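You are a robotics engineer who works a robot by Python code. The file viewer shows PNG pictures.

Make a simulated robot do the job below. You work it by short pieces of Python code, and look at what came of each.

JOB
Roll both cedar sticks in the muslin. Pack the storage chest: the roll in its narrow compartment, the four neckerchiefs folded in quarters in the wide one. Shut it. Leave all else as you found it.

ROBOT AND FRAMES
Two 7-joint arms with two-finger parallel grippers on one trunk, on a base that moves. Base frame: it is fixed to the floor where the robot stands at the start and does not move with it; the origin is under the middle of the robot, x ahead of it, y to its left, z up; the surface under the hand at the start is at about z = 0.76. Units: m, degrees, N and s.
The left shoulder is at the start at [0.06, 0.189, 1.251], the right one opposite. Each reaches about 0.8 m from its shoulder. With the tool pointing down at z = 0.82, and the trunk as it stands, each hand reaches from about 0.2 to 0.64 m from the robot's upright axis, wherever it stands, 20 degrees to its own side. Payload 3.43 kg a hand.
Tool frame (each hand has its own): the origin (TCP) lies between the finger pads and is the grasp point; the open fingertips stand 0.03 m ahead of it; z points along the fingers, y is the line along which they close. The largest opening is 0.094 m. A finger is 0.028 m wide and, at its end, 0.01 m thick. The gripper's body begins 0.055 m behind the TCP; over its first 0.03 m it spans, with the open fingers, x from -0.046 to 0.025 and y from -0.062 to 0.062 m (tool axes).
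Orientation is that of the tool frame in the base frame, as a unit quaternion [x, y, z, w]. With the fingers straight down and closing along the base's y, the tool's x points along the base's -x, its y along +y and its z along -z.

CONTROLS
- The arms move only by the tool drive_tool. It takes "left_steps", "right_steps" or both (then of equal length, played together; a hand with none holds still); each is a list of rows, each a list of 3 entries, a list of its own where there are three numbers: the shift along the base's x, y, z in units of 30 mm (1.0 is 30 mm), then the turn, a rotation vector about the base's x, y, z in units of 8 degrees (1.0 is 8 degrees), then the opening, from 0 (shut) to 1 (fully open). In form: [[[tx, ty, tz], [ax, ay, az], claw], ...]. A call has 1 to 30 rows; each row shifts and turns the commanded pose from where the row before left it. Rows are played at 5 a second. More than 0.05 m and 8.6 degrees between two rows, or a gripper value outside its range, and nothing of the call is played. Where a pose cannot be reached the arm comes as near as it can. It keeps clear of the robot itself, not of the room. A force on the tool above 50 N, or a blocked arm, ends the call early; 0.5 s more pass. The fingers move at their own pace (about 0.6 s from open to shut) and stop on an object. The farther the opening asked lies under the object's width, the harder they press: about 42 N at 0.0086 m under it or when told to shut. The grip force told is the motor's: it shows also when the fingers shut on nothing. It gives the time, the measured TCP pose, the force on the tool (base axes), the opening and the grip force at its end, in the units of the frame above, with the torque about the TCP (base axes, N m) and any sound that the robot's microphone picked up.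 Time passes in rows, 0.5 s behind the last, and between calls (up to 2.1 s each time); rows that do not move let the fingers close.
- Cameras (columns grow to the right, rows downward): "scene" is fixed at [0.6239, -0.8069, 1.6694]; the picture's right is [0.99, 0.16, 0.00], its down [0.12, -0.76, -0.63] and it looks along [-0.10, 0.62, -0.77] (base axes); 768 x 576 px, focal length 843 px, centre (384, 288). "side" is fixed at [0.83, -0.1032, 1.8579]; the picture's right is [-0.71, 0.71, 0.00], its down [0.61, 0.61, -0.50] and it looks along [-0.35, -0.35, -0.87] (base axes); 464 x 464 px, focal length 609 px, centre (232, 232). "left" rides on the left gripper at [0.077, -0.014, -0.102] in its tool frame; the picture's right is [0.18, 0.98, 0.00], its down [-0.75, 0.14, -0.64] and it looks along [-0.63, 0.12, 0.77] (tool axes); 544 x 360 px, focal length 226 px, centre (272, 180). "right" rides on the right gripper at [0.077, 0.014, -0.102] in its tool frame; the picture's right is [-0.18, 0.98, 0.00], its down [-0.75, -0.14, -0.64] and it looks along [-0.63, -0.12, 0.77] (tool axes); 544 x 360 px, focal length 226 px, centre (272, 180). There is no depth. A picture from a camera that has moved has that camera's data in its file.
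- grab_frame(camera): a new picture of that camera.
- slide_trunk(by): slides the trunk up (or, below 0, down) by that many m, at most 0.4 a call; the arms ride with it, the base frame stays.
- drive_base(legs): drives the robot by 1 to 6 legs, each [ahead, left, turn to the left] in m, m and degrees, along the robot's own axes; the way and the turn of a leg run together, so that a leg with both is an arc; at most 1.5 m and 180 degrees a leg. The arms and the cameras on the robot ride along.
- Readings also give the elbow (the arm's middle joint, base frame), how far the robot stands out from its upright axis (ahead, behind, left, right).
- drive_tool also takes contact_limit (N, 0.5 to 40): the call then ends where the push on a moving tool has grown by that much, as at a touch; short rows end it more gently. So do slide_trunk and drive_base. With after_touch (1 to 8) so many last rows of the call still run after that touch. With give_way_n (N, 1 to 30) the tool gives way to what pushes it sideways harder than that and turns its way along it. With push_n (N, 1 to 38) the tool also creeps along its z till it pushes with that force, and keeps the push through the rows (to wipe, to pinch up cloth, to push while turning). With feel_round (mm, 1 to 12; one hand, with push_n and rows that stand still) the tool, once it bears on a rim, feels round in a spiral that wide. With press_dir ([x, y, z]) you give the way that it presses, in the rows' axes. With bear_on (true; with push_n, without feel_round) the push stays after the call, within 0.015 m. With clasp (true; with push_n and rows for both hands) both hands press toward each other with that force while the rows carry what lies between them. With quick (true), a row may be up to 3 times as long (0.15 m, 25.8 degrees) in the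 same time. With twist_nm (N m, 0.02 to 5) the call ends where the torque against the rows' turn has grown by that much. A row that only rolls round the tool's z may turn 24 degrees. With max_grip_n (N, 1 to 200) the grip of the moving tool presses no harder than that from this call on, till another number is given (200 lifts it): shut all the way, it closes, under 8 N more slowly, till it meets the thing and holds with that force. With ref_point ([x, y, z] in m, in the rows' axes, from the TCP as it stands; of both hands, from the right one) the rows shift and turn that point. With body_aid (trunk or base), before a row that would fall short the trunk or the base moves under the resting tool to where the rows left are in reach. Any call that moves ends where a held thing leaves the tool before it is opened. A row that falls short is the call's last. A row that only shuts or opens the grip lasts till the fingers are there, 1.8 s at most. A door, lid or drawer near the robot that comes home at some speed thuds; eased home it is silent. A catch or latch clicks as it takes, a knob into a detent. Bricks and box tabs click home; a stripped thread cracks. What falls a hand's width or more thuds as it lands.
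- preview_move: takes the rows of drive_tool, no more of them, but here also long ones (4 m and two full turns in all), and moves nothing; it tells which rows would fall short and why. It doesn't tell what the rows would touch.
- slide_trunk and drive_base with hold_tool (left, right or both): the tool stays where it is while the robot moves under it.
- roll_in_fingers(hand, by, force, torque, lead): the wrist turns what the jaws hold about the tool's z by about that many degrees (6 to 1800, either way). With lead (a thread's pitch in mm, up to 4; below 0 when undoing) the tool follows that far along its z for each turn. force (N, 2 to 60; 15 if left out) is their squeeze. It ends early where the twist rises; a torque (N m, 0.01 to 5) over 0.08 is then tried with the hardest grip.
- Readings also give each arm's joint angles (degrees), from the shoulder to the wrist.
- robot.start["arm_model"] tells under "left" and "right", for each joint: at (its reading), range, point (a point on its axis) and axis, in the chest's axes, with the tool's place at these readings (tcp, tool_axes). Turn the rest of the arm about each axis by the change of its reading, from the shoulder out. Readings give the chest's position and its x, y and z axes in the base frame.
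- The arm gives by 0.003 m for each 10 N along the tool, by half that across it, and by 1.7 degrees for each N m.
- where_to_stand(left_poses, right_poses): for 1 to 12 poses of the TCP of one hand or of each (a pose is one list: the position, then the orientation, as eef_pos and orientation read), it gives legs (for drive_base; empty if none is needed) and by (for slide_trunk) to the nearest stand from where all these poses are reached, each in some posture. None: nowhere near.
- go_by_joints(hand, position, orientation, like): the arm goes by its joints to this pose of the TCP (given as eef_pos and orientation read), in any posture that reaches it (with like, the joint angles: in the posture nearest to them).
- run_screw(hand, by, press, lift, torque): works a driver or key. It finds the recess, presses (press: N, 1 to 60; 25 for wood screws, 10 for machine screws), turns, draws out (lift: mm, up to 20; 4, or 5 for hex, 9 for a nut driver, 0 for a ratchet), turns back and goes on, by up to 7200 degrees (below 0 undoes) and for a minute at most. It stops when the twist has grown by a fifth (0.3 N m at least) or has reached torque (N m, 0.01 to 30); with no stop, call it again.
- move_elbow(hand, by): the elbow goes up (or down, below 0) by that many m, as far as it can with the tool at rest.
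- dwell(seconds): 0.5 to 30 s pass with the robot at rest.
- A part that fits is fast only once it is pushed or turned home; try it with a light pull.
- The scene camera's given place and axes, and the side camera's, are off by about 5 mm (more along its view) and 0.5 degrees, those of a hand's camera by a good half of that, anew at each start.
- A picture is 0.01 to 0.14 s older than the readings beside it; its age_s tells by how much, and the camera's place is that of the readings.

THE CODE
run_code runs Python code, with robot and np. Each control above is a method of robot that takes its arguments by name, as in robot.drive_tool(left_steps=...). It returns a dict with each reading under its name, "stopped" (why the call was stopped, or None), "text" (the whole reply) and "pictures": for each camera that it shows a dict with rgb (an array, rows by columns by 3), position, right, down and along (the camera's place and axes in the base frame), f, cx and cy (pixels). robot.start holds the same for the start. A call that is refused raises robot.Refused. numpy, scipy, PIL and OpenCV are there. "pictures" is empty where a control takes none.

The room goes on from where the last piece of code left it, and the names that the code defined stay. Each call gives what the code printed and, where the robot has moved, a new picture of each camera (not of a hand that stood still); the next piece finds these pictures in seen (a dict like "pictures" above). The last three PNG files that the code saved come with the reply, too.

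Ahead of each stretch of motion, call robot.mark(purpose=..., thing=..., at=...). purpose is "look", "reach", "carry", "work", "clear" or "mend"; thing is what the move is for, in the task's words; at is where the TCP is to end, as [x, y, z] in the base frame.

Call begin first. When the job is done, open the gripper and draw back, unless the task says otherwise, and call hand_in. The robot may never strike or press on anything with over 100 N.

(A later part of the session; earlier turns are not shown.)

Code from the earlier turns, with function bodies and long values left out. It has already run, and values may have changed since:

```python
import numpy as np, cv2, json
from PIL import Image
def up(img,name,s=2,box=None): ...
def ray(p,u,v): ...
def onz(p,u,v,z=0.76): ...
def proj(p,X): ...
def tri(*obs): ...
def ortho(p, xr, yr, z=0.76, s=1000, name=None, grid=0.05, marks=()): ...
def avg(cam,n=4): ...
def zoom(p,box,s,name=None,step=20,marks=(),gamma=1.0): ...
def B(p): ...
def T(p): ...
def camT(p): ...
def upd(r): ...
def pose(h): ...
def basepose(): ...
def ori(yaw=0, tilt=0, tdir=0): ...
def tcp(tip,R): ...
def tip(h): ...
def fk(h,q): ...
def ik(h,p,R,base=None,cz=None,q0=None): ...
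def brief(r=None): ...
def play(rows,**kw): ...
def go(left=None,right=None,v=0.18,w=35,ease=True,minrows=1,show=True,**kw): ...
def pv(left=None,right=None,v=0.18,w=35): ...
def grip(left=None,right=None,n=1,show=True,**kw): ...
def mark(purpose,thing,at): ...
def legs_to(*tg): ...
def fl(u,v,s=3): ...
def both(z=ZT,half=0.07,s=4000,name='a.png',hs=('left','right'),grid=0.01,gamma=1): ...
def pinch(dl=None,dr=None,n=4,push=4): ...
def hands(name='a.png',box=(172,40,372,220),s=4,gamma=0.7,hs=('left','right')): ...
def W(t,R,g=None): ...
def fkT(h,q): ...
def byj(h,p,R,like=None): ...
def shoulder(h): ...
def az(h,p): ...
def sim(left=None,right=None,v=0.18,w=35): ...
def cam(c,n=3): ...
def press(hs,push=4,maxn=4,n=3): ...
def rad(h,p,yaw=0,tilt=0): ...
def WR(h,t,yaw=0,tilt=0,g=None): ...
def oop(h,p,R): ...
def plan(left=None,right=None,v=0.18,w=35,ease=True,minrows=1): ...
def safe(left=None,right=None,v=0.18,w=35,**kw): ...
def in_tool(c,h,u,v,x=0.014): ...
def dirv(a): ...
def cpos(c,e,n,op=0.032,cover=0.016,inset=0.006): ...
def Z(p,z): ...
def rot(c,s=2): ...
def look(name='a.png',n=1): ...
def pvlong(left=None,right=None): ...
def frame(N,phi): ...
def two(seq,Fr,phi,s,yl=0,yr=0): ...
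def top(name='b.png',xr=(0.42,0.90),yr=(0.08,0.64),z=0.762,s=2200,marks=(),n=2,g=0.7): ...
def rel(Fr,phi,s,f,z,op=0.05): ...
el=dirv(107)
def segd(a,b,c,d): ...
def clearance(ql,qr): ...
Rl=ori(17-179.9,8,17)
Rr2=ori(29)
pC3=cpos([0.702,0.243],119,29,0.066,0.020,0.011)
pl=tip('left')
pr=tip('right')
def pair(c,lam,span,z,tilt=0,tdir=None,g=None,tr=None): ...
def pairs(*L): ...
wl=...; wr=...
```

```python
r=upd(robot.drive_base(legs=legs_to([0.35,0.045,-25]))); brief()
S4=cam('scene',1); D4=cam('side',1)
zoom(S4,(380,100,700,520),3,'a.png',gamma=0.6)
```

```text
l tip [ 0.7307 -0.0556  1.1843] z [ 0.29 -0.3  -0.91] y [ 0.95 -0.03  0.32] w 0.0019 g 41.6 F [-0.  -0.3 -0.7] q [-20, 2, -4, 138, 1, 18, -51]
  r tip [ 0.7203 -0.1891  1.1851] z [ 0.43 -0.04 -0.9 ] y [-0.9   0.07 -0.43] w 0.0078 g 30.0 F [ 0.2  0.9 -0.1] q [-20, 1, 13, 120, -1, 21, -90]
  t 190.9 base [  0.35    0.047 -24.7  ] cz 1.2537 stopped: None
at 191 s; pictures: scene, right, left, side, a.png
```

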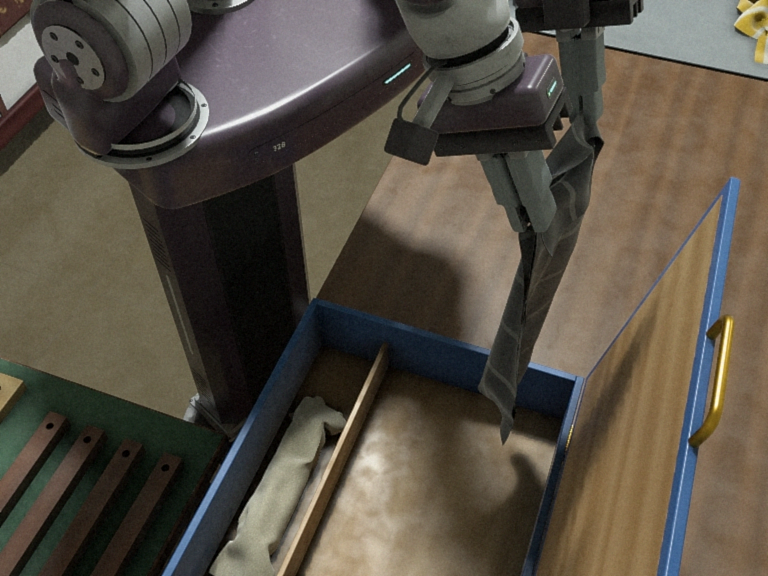

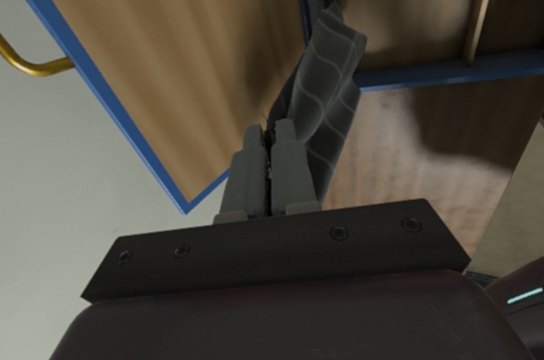

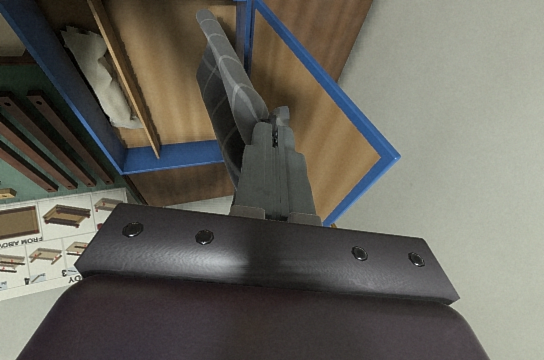

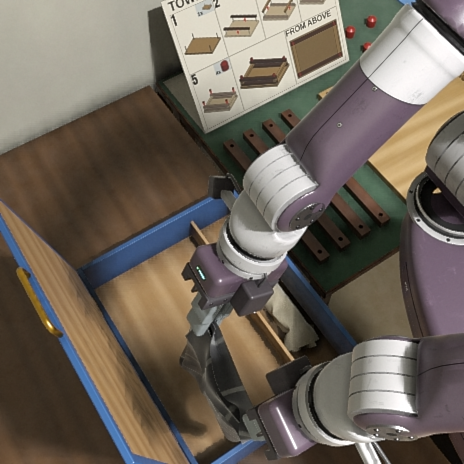

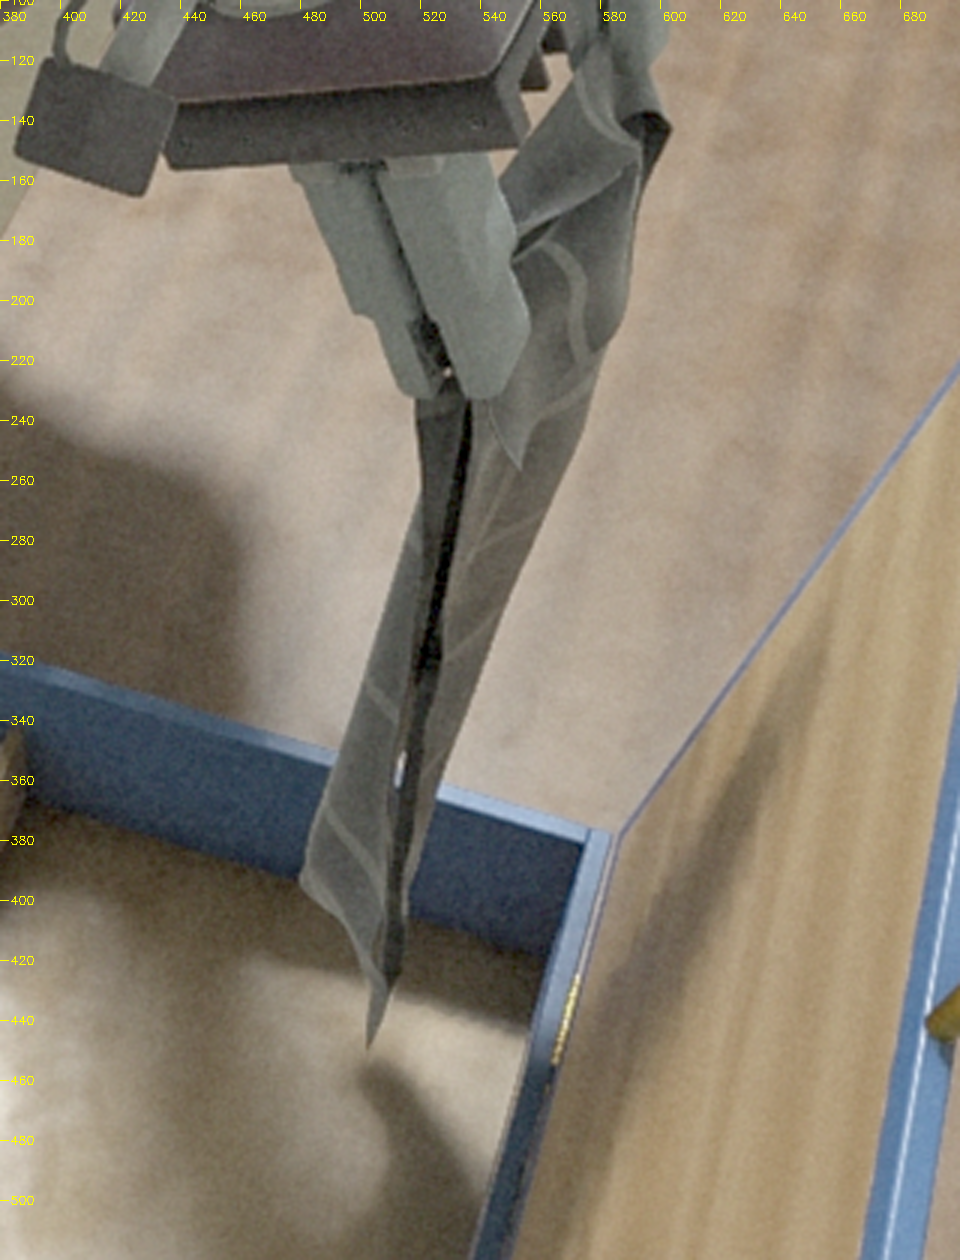

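```python
vc=-0.385; sp=0.137
wl,wr=pairs(((0.73,-0.27),88,sp,1.18,27),((0.745,vc+0.005),90,sp,1.135,28),((0.762,vc),90,sp,1.09,26))
sim(wl,wr,v=0.12)
mark('carry','grey neckerchief',[0.76,vc+0.07,1.12])
safe(wl,wr,v=[0.12,0.1,0.06],w=25)
wl,wr=pairs(((0.755,vc),90,sp,1.068,25),((0.715,vc),90,sp,1.022,22),((0.595,vc),90,sp,0.895,10))
mark('work','grey neckerchief',[0.595,vc+0.07,0.925])
safe(wl,wr,v=[0.06,0.08,0.09])
def chest(name='a.png',z=0.772,n=2,g=0.6,yr=(-0.53,-0.08),cams=('scene','side')):
    ims=[]
    for k in cams:
        c=cam(k,n); c['rgb']=(255*(c['rgb']/255.)**g).astype(np.uint8); ims.append(ortho(c,(0.53,0.81),yr,z=z,s=2400,grid=0.05))
    Image.fromarray(np.vstack(ims)).save(name)
chest()
look('b.png')
```

```text
left [(0, 19, -45), (0, 19, -40), (0, 20, -36), (0, 22, -32), (0, 24, -29), (0, 24, -27), (0, 23, -28), (0, 23, -29)]
right [(1, 21, -97), (0, 21, -104), (0, 21, -111), (0, 21, -117), (0, 20, -122), (0, 19, -126), (0, 17, -126), (0, 17, -125)]
  l tip [ 0.7623 -0.3173  1.09  ] z [ 0.21 -0.39 -0.9 ] y [0.98 0.04 0.21] w 0.0019 g 41.6 F [ 0.2 -0.5 -0.4] q [-37, 46, -4, 89, 0, 22, -29]
  r tip [ 0.7623 -0.4536  1.0901] z [ 0.36 -0.25 -0.9 ] y [-0.93 -0.05 -0.36] w 0.0078 g 29.9 F [-0.1  1.1  0. ] q [10, 30, 15, 93, 0, 16, -125]
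  t 196.2 base [  0.35    0.047 -24.7  ] cz 1.2538 stopped: None
  >> left joints allow a turn about the tool's z of: [140.0, -200.0] | right joints allow a turn about the tool's z of: [290.0, -40.0]
  l tip [ 0.594  -0.3163  0.8954] z [ 0.04 -0.17 -0.98] y [1.   0.01 0.04] w 0.0019 g 41.6 F [ 0.2 -0.3  0. ] q [-53, 66, 3, 79, 0, 21, -12]
  r tip [ 0.595  -0.4534  0.8958] z [ 0.11 -0.13 -0.98] y [-0.99 -0.   -0.11] w 0.0076 g 29.3 F [0.3 0.6 0. ] q [23, 43, 30, 95, -10, 2, -128]
  t 200.4 base [  0.35    0.047 -24.7  ] cz 1.2537 stopped: None
  >> left joints allow a turn about the tool's z of: [160.0, -160.0] | right joints allow a turn about the tool's z of: [310.0, -190.0]
at 200 s; pictures: scene, right, left, side, a.png, b.png
```

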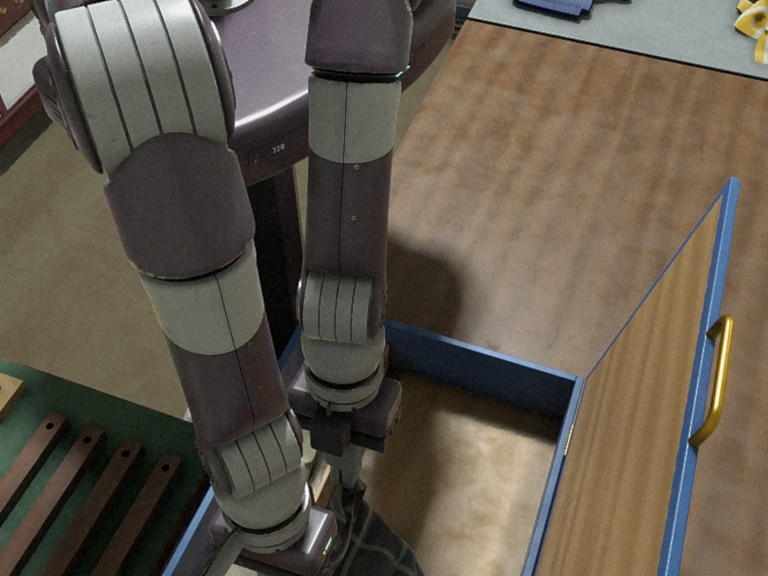

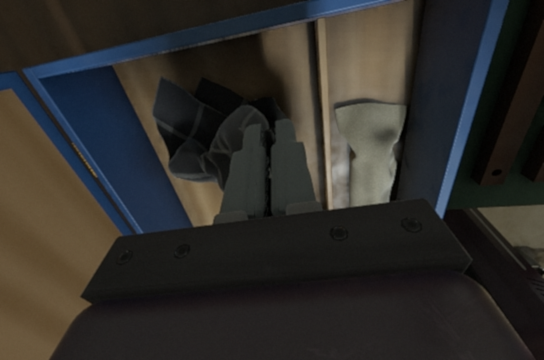

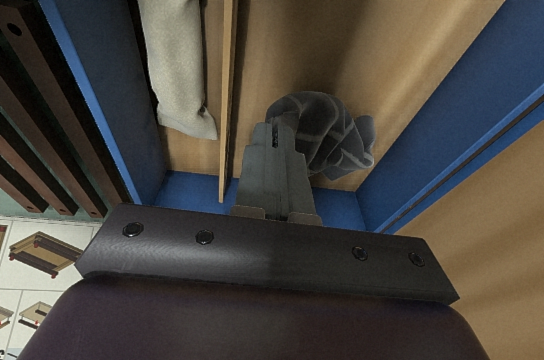

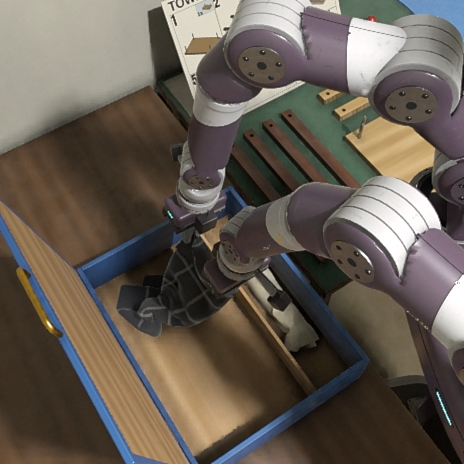

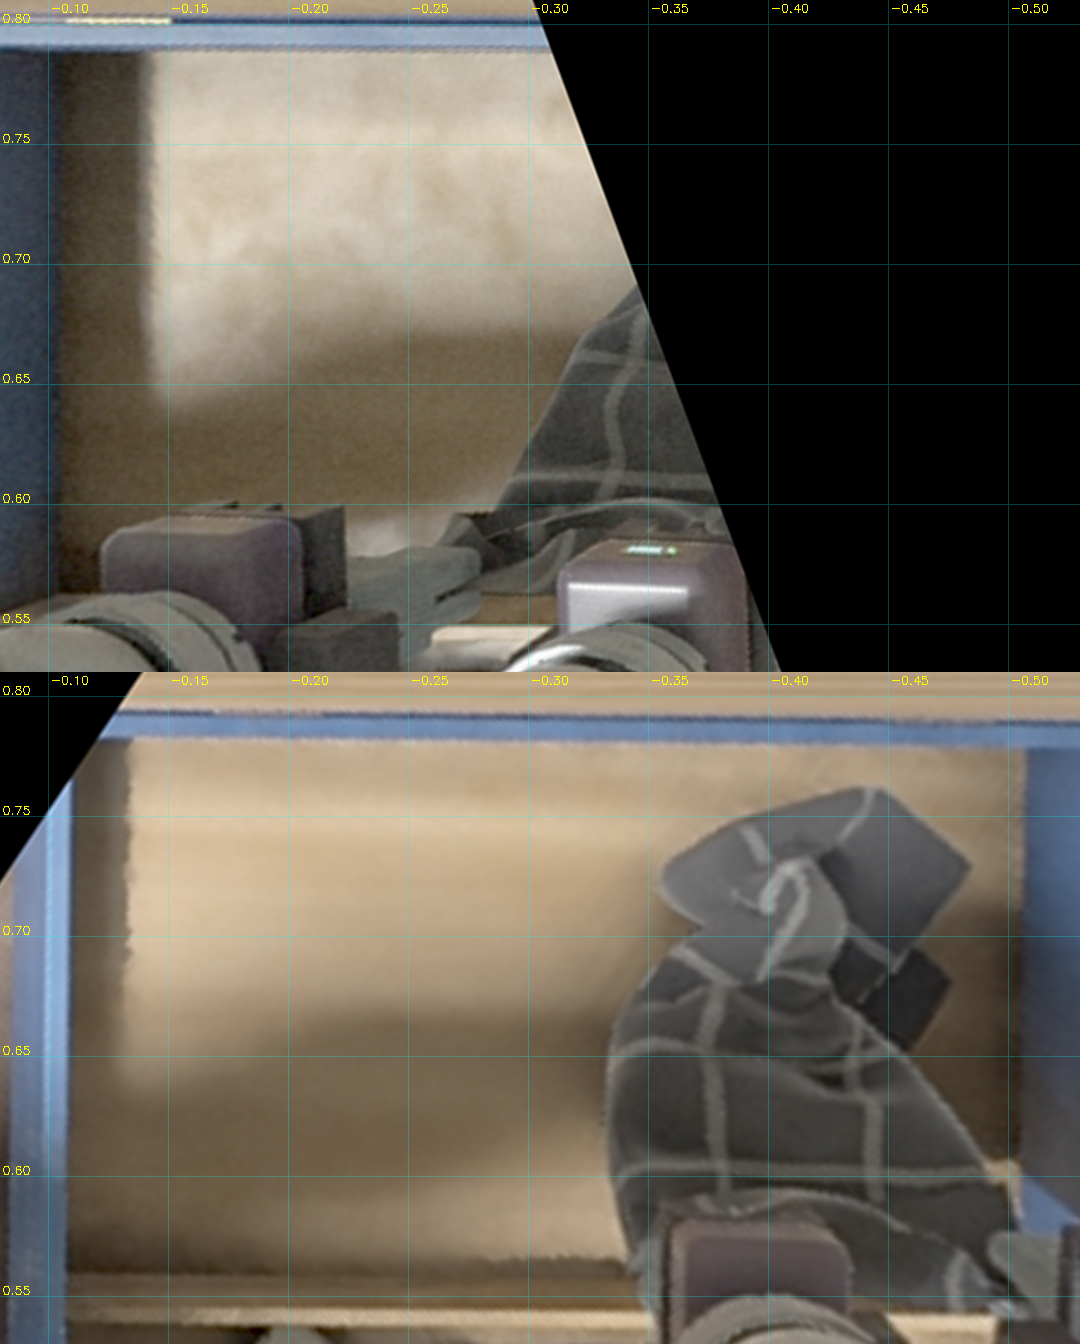

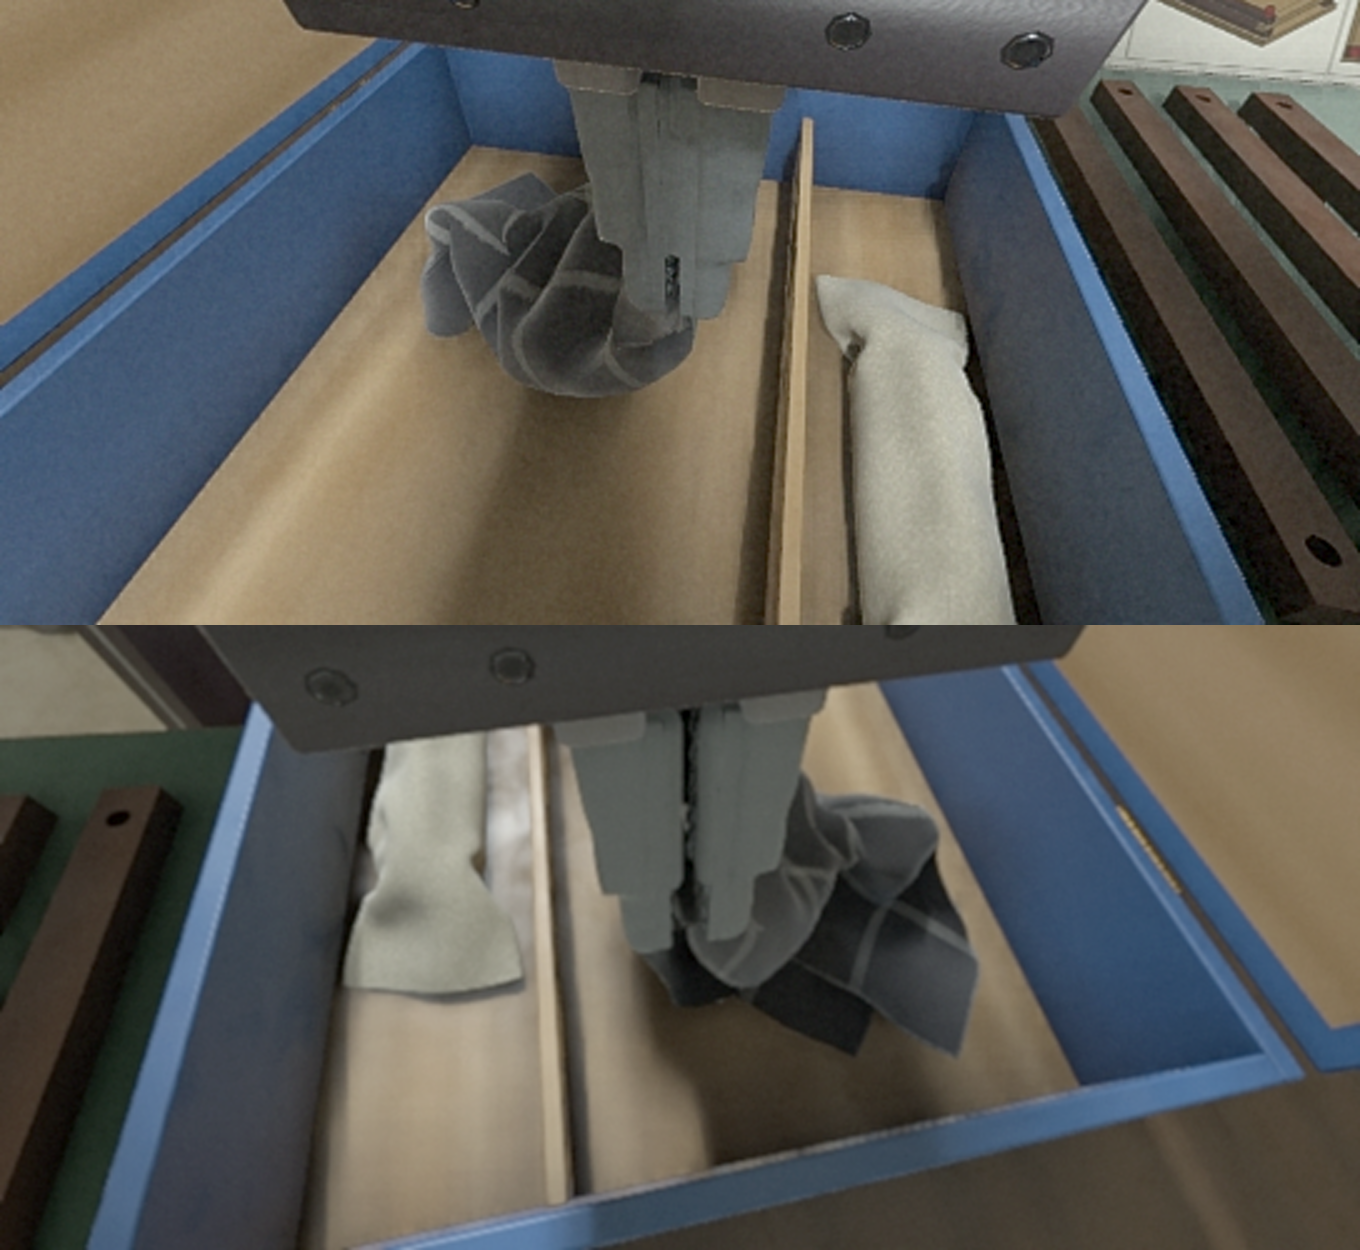

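```python
mark('mend','grey neckerchief',[0.75,vc+0.07,1.14])
wl,wr=pairs(((0.64,vc),90,sp,0.985,16),((0.71,vc),90,sp,1.08,24),((0.748,vc),90,sp,1.115,27))
safe(wl,wr,v=0.1,show=False)
wl,wr=pairs(((0.748,vc),90,0.165,1.115,27))
go(wl,wr,v=0.02,contact_limit=1.5)
print('span',np.linalg.norm(tip('left')-tip('right')))
r=upd(robot.dwell(seconds=1.0))
look('b.png')
zoom(cam('side',2),(70,180,270,400),5,'a.png',gamma=0.55)
```

```text
l tip [ 0.7488 -0.3139  1.1131] z [ 0.21 -0.4  -0.89] y [0.98 0.05 0.21] w 0.0019 g 41.8 F [ 0.3 -1.3 -0.5] q [-38, 40, 0, 90, 0, 22, -27]
  r tip [ 0.748  -0.4553  1.114 ] z [ 0.37 -0.26 -0.89] y [-0.93 -0.05 -0.37] w 0.0078 g 30.1 F [0.1 1.9 0.2] q [11, 27, 13, 97, 0, 17, -126]
  t 205.6 base [  0.35    0.047 -24.7  ] cz 1.2537 stopped: stopped in row 3 (right hand): the force on the tool changed by as much as was asked; the commanded pose now lies on the row's line, as far along as the tool got
  >> left joints allow a turn about the tool's z of: [140.0, -200.0] | right joints allow a turn about the tool's z of: [290.0, -40.0] | stopped in row 3 (right hand): the force on the tool changed by as much as was asked; the commanded pose now lies on the row's line, as far along as the tool got
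span 0.14144495534807303
at 207 s; pictures: scene, right, left, side, b.png, a.png
```

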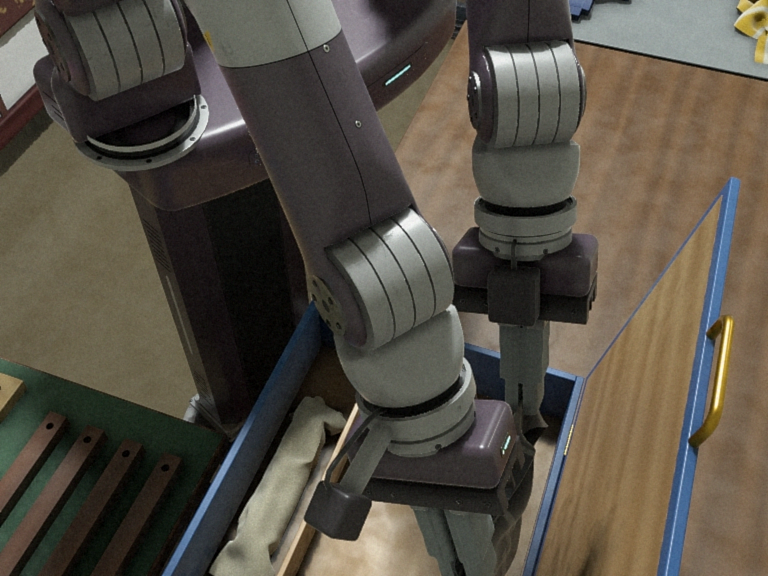

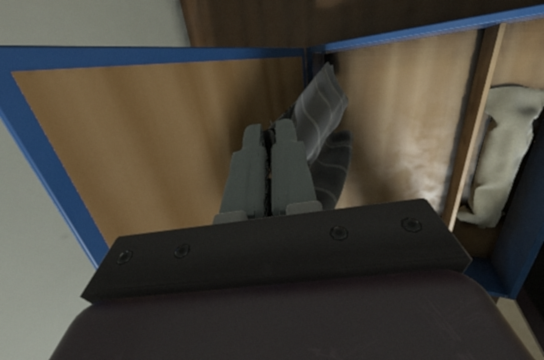

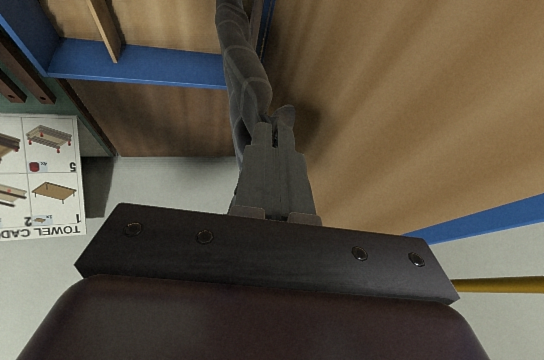

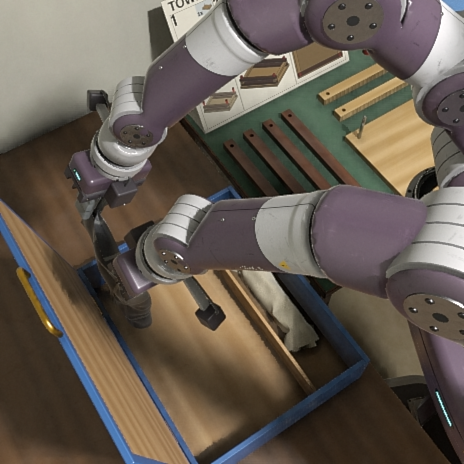

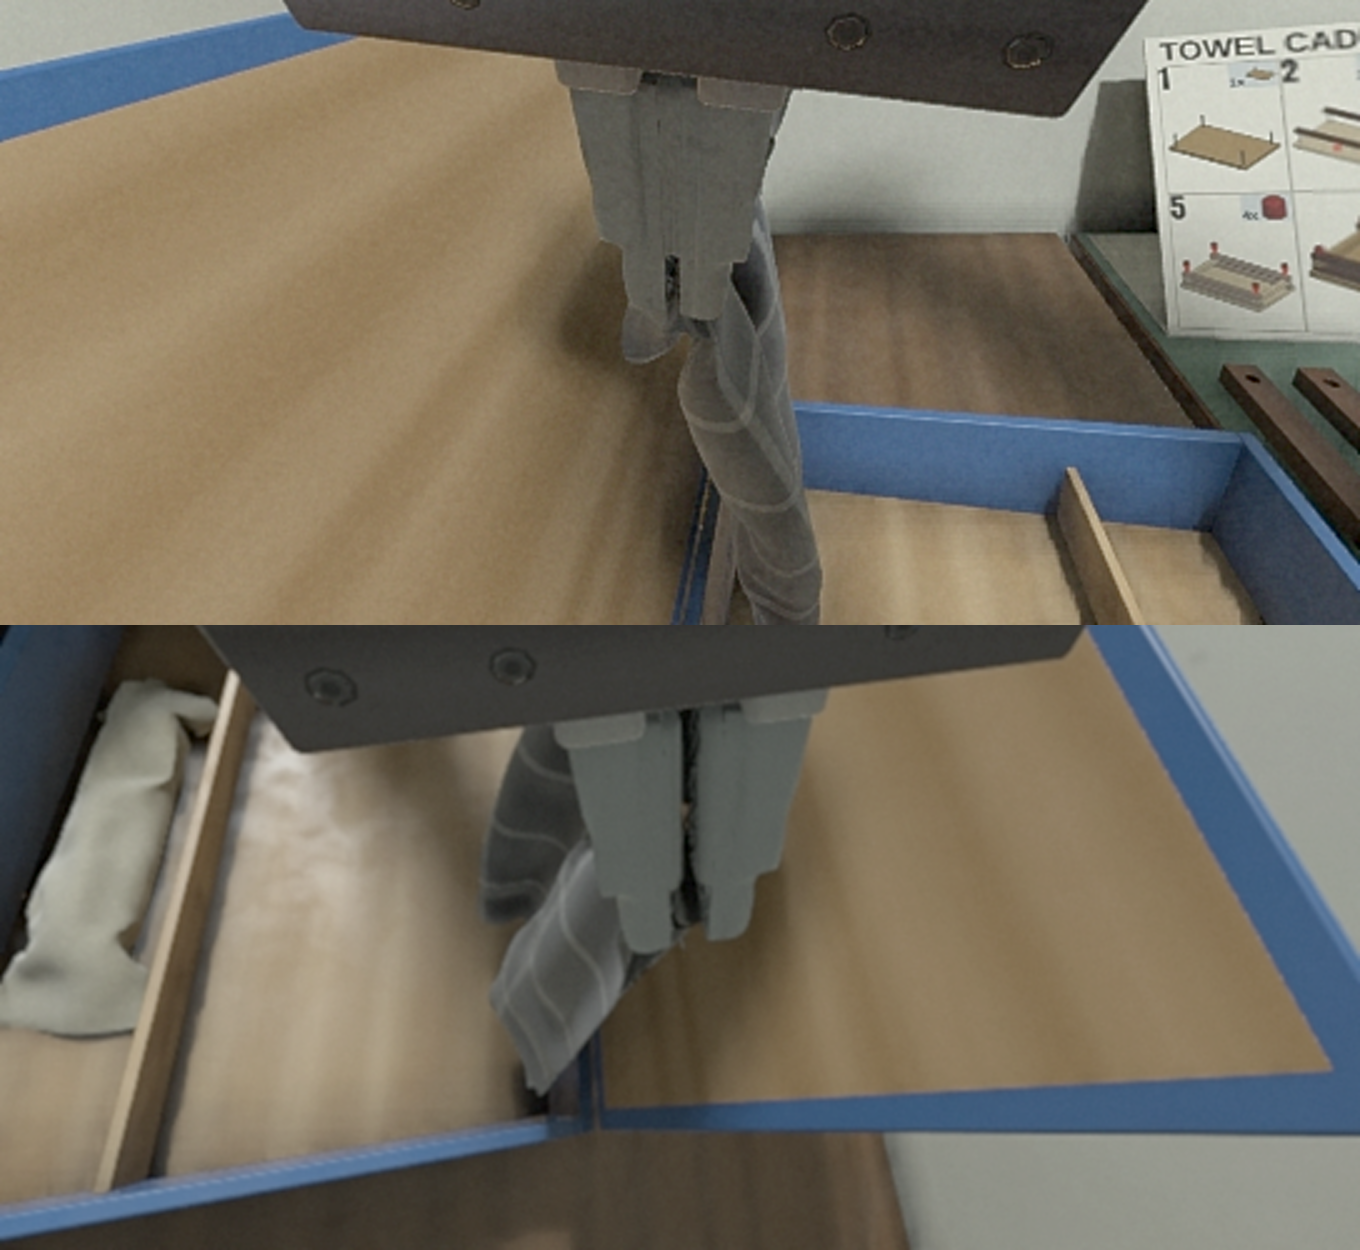

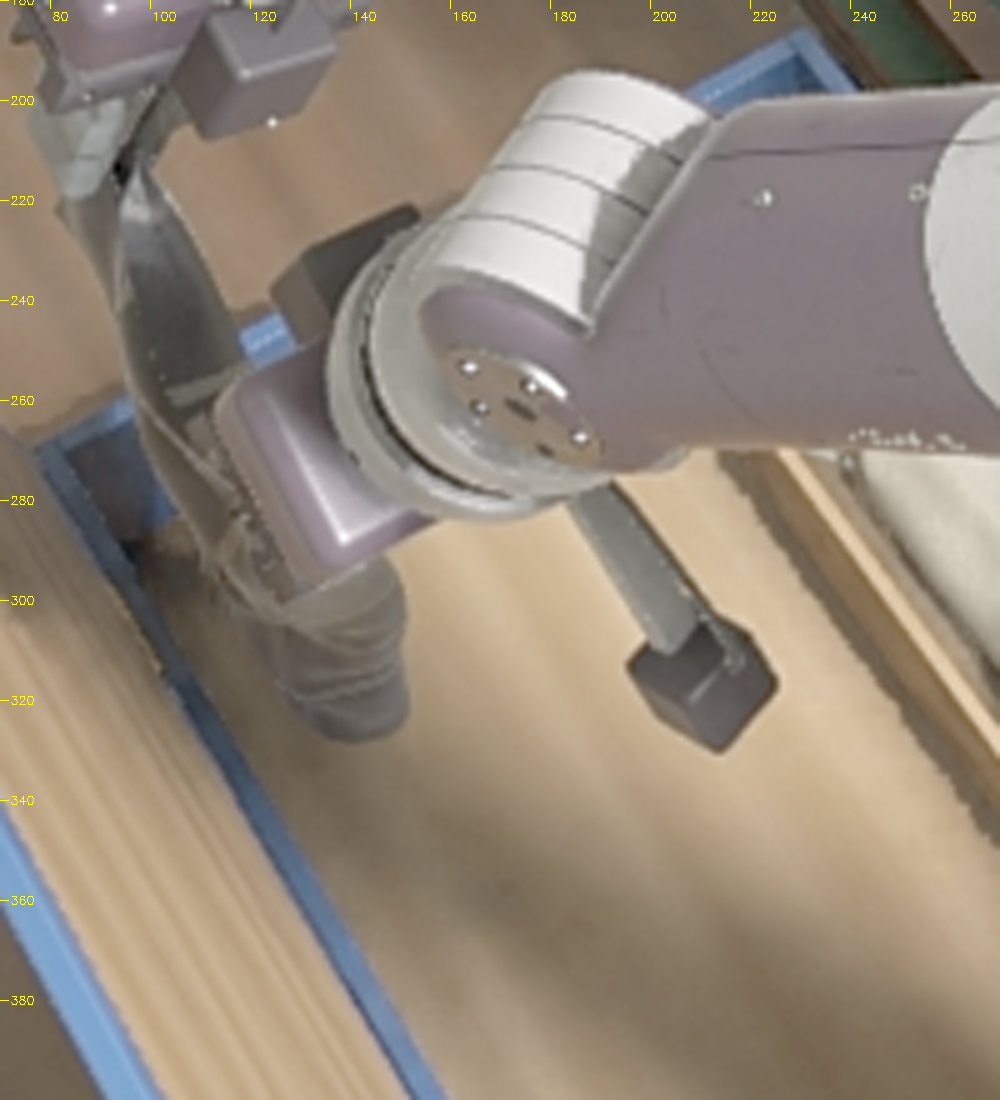

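```python
Rx=cam('right',1); o,d=ray(Rx,328,63)
for u in (0.745,0.755,0.765): print(o+d*(u-o[0])/d[0])
sp=0.139
wl,wr=pairs(((0.755,vc),90,sp,1.088,26),((0.725,vc),90,sp,1.074,24),((0.66,vc),90,sp,1.052,20),((0.60,vc),90,sp,1.017,14),((0.56,vc),90,sp,0.978,8))
sim(wl,wr,v=0.08)
mark('work','grey neckerchief',[0.56,vc+0.07,1.0])
safe(wl,wr,v=[0.04,0.06,0.08,0.08,0.08])
chest(cams=('side',),yr=(-0.55,-0.2))
look('b.png')
```

```text
[ 0.745  -0.4996  0.9391]
[ 0.755  -0.5005  0.8909]
[ 0.765  -0.5015  0.8426]
left [(0, 22, -28), (0, 22, -26), (0, 22, -23), (0, 22, -20), (0, 24, -17), (0, 25, -14), (0, 28, -12), (0, 31, -9), (0, 31, -9)]
right [(1, 16, -126), (0, 14, -127), (0, 13, -130), (0, 11, -132), (0, 11, -135), (0, 10, -137), (0, 10, -140), (0, 11, -142), (0, 11, -143)]
  l tip [ 0.559  -0.3152  0.9782] z [ 0.02 -0.14 -0.99] y [ 1.   -0.    0.02] w 0.0019 g 41.8 F [ 0.3 -0.5  0. ] q [-57, 54, 4, 84, 0, 30, -8]
  r tip [ 0.5594 -0.4539  0.977 ] z [ 0.08 -0.11 -0.99] y [-1.   -0.01 -0.08] w 0.0076 g 28.9 F [ 0.2  0.5 -0.1] q [27, 30, 23, 108, -2, 10, -140]
  t 211.1 base [  0.35    0.047 -24.7  ] cz 1.2539 stopped: None
  >> left joints allow a turn about the tool's z of: [160.0, -180.0] | right joints allow a turn about the tool's z of: [310.0, -30.0]
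at 211 s; pictures: scene, right, left, side, a.png, b.png
```

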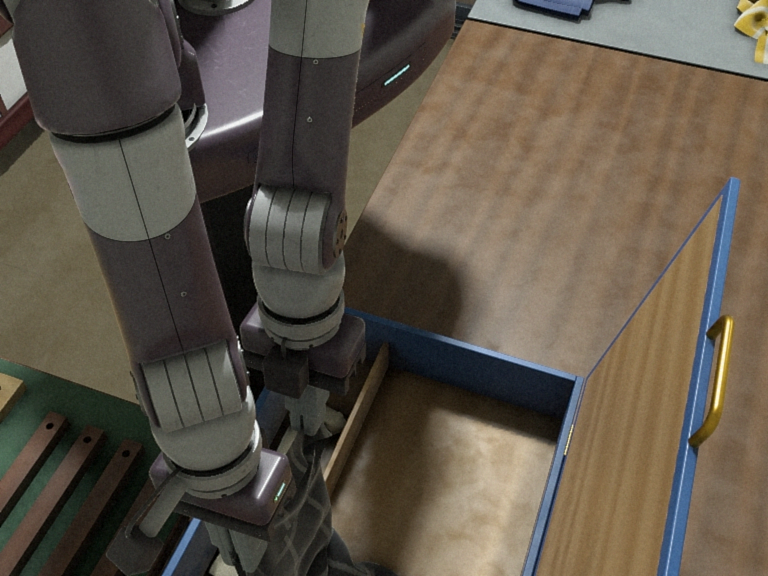

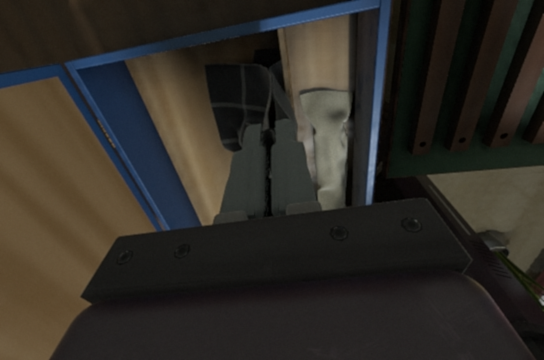

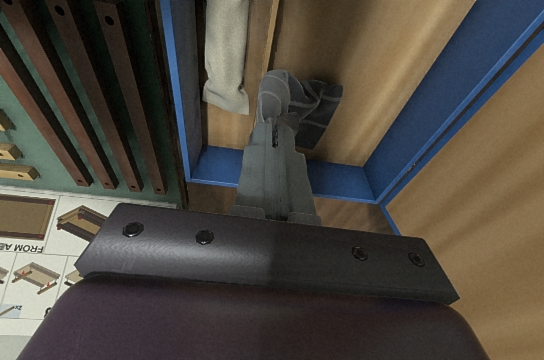

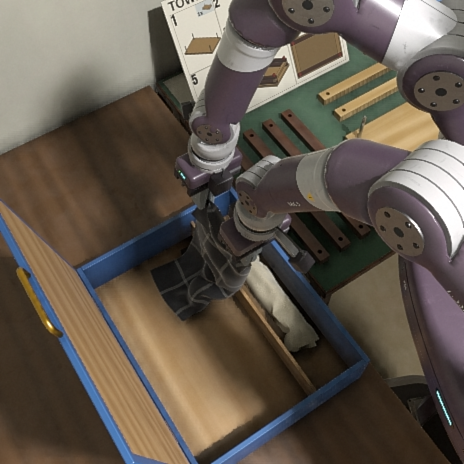

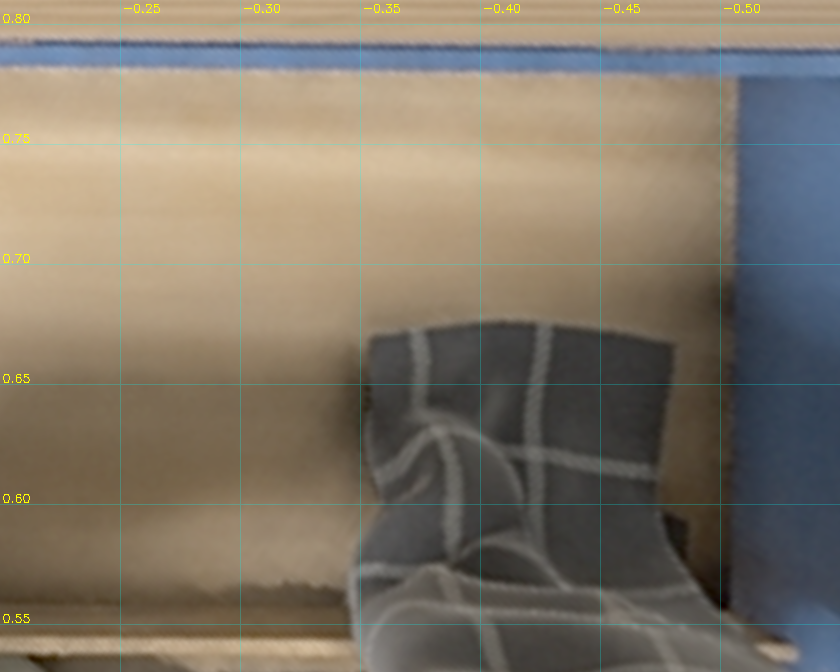

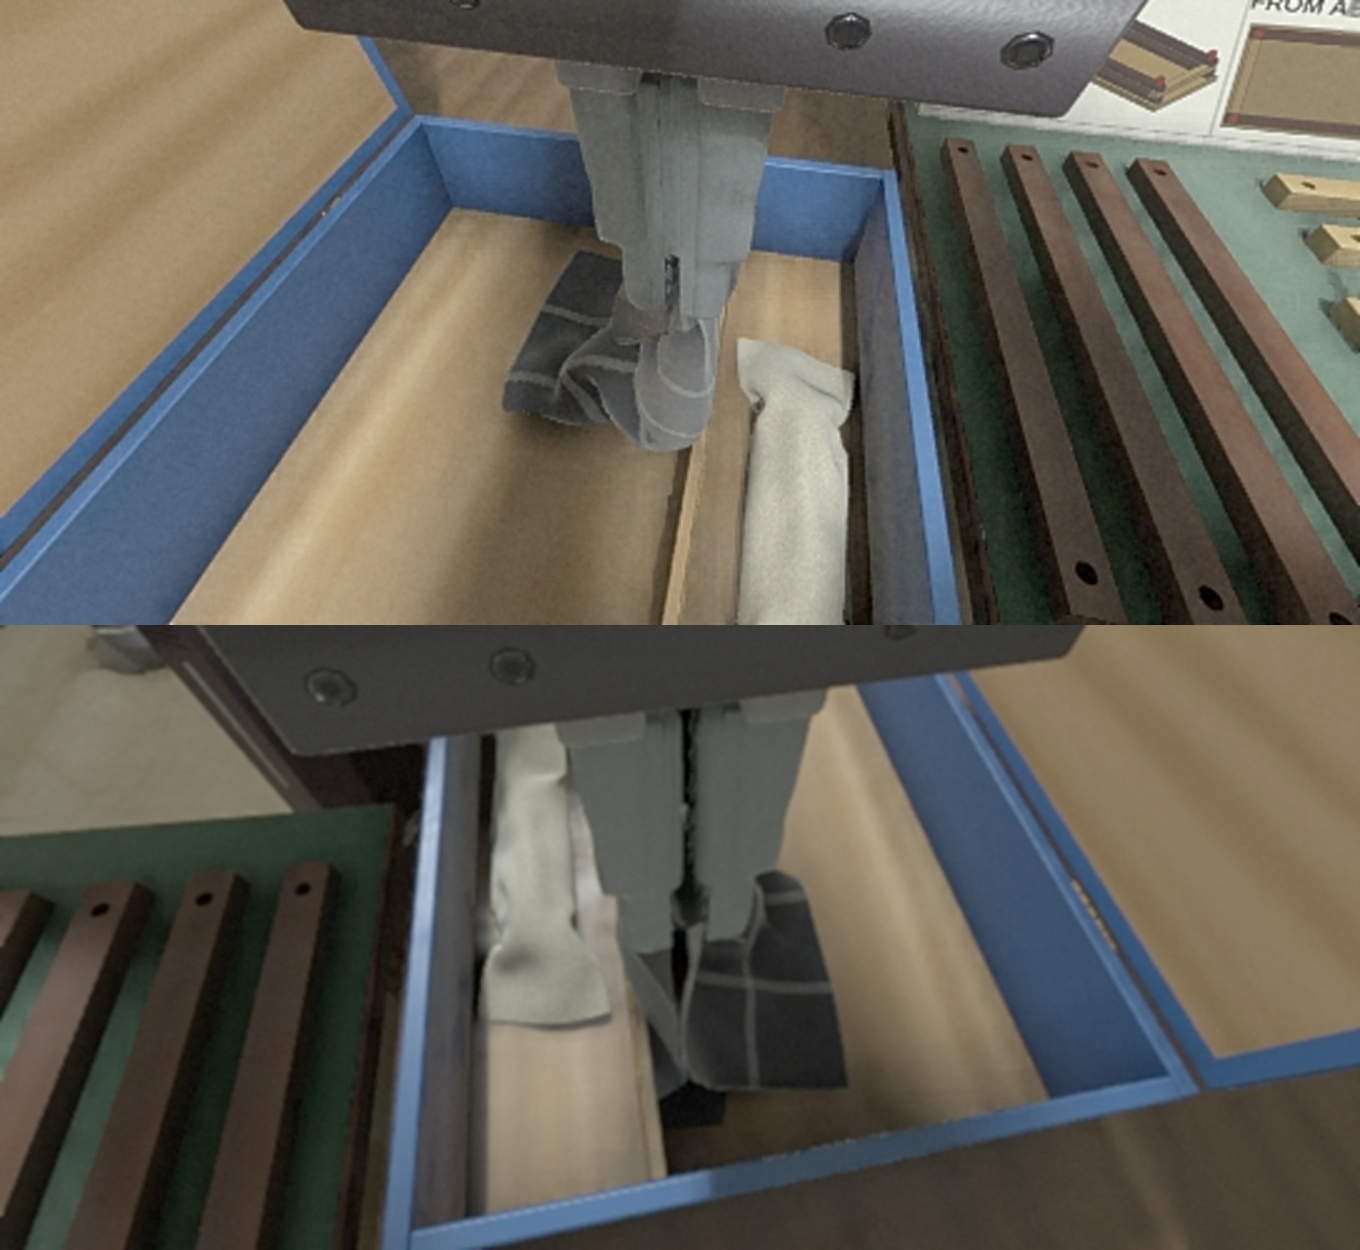

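```python
mark('mend','grey neckerchief',[0.70,-0.06,1.21])
wl,wr=pairs(((0.61,vc+0.01),88,sp,1.09,20),((0.66,-0.31),80,sp,1.175,27),((0.69,-0.11),66,sp,1.185,24))
safe(wl,wr,v=0.13)
r=upd(robot.drive_base(legs=legs_to([0.16,0.30,0]))); brief()
look('b.png')
```

```text
l tip [ 0.7185 -0.046   1.1851] z [ 0.29 -0.28 -0.91] y [ 0.86 -0.34  0.38] w 0.0019 g 42.2 F [-0.8 -1.9 -0.5] q [-21, -6, 8, 134, -1, 20, -67]
  r tip [ 0.662  -0.1732  1.1863] z [ 0.41 -0.03 -0.91] y [-0.83  0.4  -0.39] w 0.0078 g 29.9 F [ 1.   1.9 -0.3] q [-22, -9, 14, 130, -2, 21, -67]
  t 215.6 base [  0.35    0.047 -24.7  ] cz 1.2563 stopped: None
  >> left joints allow a turn about the tool's z of: [100.0, -240.0] | right joints allow a turn about the tool's z of: [240.0, -100.0]
  l tip [0.5288 0.373  1.1854] z [ 0.38 -0.14 -0.91] y [0.93 0.04 0.38] w 0.0019 g 42.5 F [-0.  -1.5 -0.4] q [-21, -6, 8, 134, 0, 20, -68]
  r tip [0.5313 0.2338 1.1867] z [ 0.38  0.14 -0.91] y [-0.92  0.02 -0.38] w 0.0078 g 29.7 F [-0.   2.3 -0.1] q [-21, -9, 14, 130, -1, 21, -68]
  t 218.3 base [0.157 0.3   0.   ] cz 1.2561 stopped: None
at 219 s; pictures: scene, right, left, side, b.png
```

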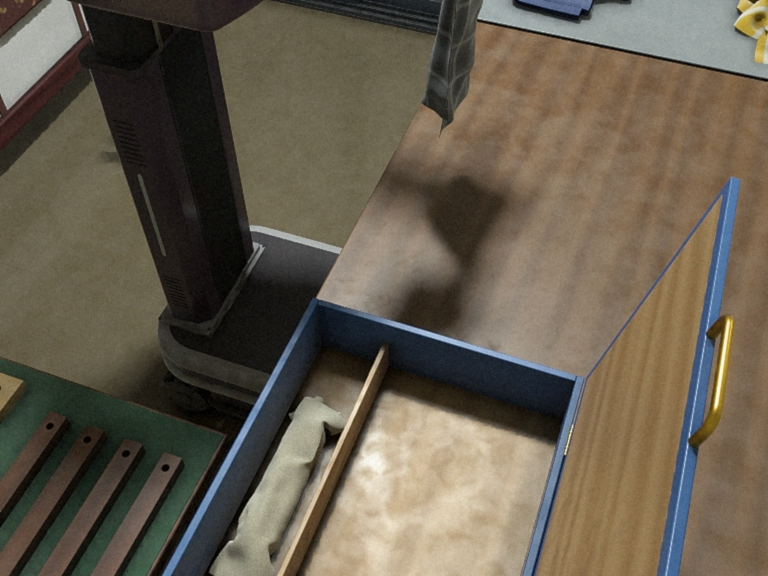

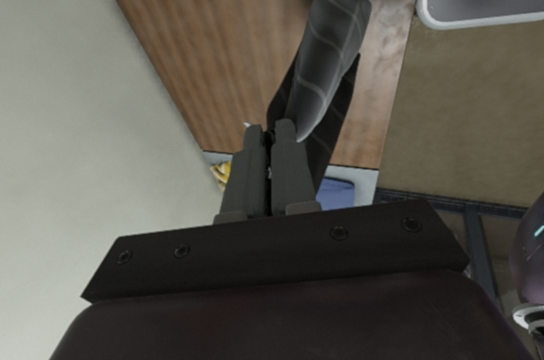

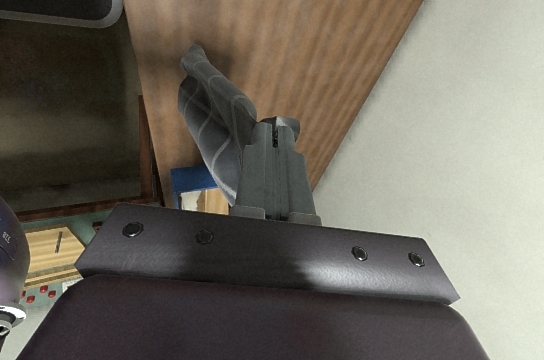

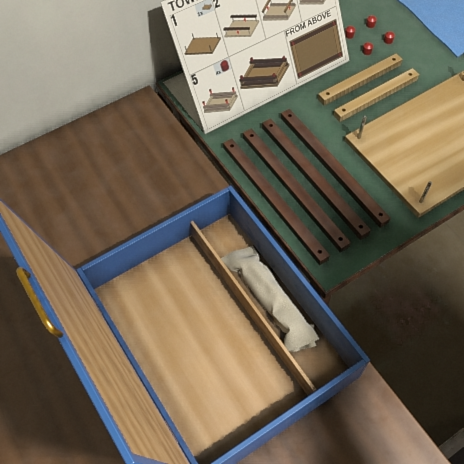

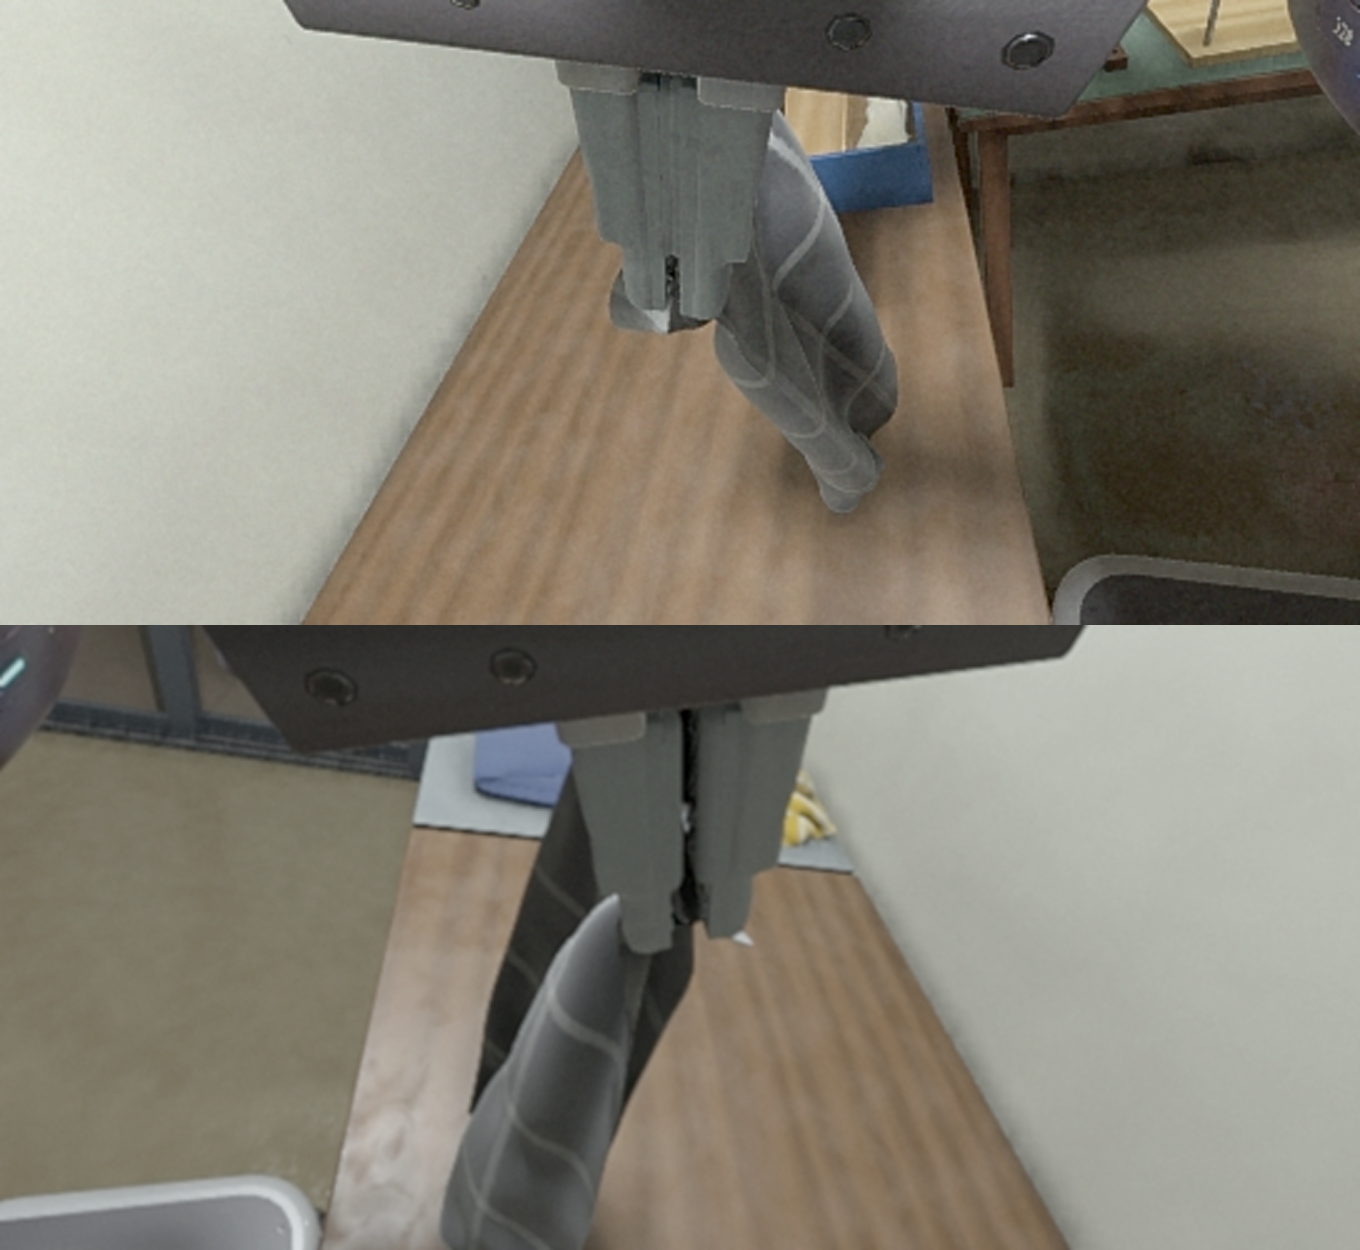

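```python
vc=0.30; sp=0.137
wl,wr=pairs(((0.45,vc),90,sp,1.13,8),((0.412,vc),90,sp,1.085,2),((0.408,vc),90,sp,1.02,0),((0.425,vc),90,sp,0.94,0),((0.49,vc),90,sp,0.86,0),((0.60,vc),90,sp,0.815,5),((0.79,vc),90,sp,0.81,22))
sim(wl,wr,v=0.1)
mark('mend','grey neckerchief',[0.78,vc+0.07,0.84])
safe(wl,wr,v=[0.1,0.08,0.08,0.1,0.1,0.1,0.1])
S4=top(xr=(0.42,0.86),yr=(0.12,0.50),s=2500)
look()
```

```text
left [(0, 23, -67), (0, 25, -64), (0, 25, -61), (0, 21, -58), (0, 12, -58), (0, 5, -58), (1, -2, -59), (0, -5, -61), (0, -6, -63), (0, -4, -66), (1, -2, -69), (-2, 1, -68), (-1, 4, -72), (0, 6, -73), (0, 7, -75), (0, 8, -76), (0, 11, -77), (0, 13, -78)]
right [(0, 24, -67), (0, 27, -65), (0, 26, -62), (0, 22, -59), (0, 14, -59), (1, 6, -59), (-3, -1, -56), (-1, -4, -60), (-1, -5, -63), (-1, -3, -65), (-3, -1, -65), (2, 2, -73), (1, 5, -73), (1, 6, -75), (1, 7, -76), (1, 9, -77), (0, 11, -78), (0, 14, -79)]
  l tip [0.7918 0.3667 0.8104] z [ 0.36 -0.08 -0.93] y [0.93 0.01 0.36] w 0.0019 g 41.7 F [ 0.2 -0.1 -0.4] q [-12, 79, 19, 45, 0, 15, -77]
  r tip [0.7911 0.2312 0.8098] z [ 0.37  0.08 -0.93] y [-0.93  0.01 -0.37] w 0.0076 g 29.0 F [-0.2  0.6 -0.1] q [-12, 82, 11, 53, 0, 12, -78]
  t 228.5 base [0.157 0.3   0.   ] cz 1.2532 stopped: None
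  >> left joints allow a turn about the tool's z of: [90.0, -250.0] | right joints allow a turn about the tool's z of: [250.0, -90.0]
at 229 s; pictures: scene, right, left, side, b.png, a.png
```

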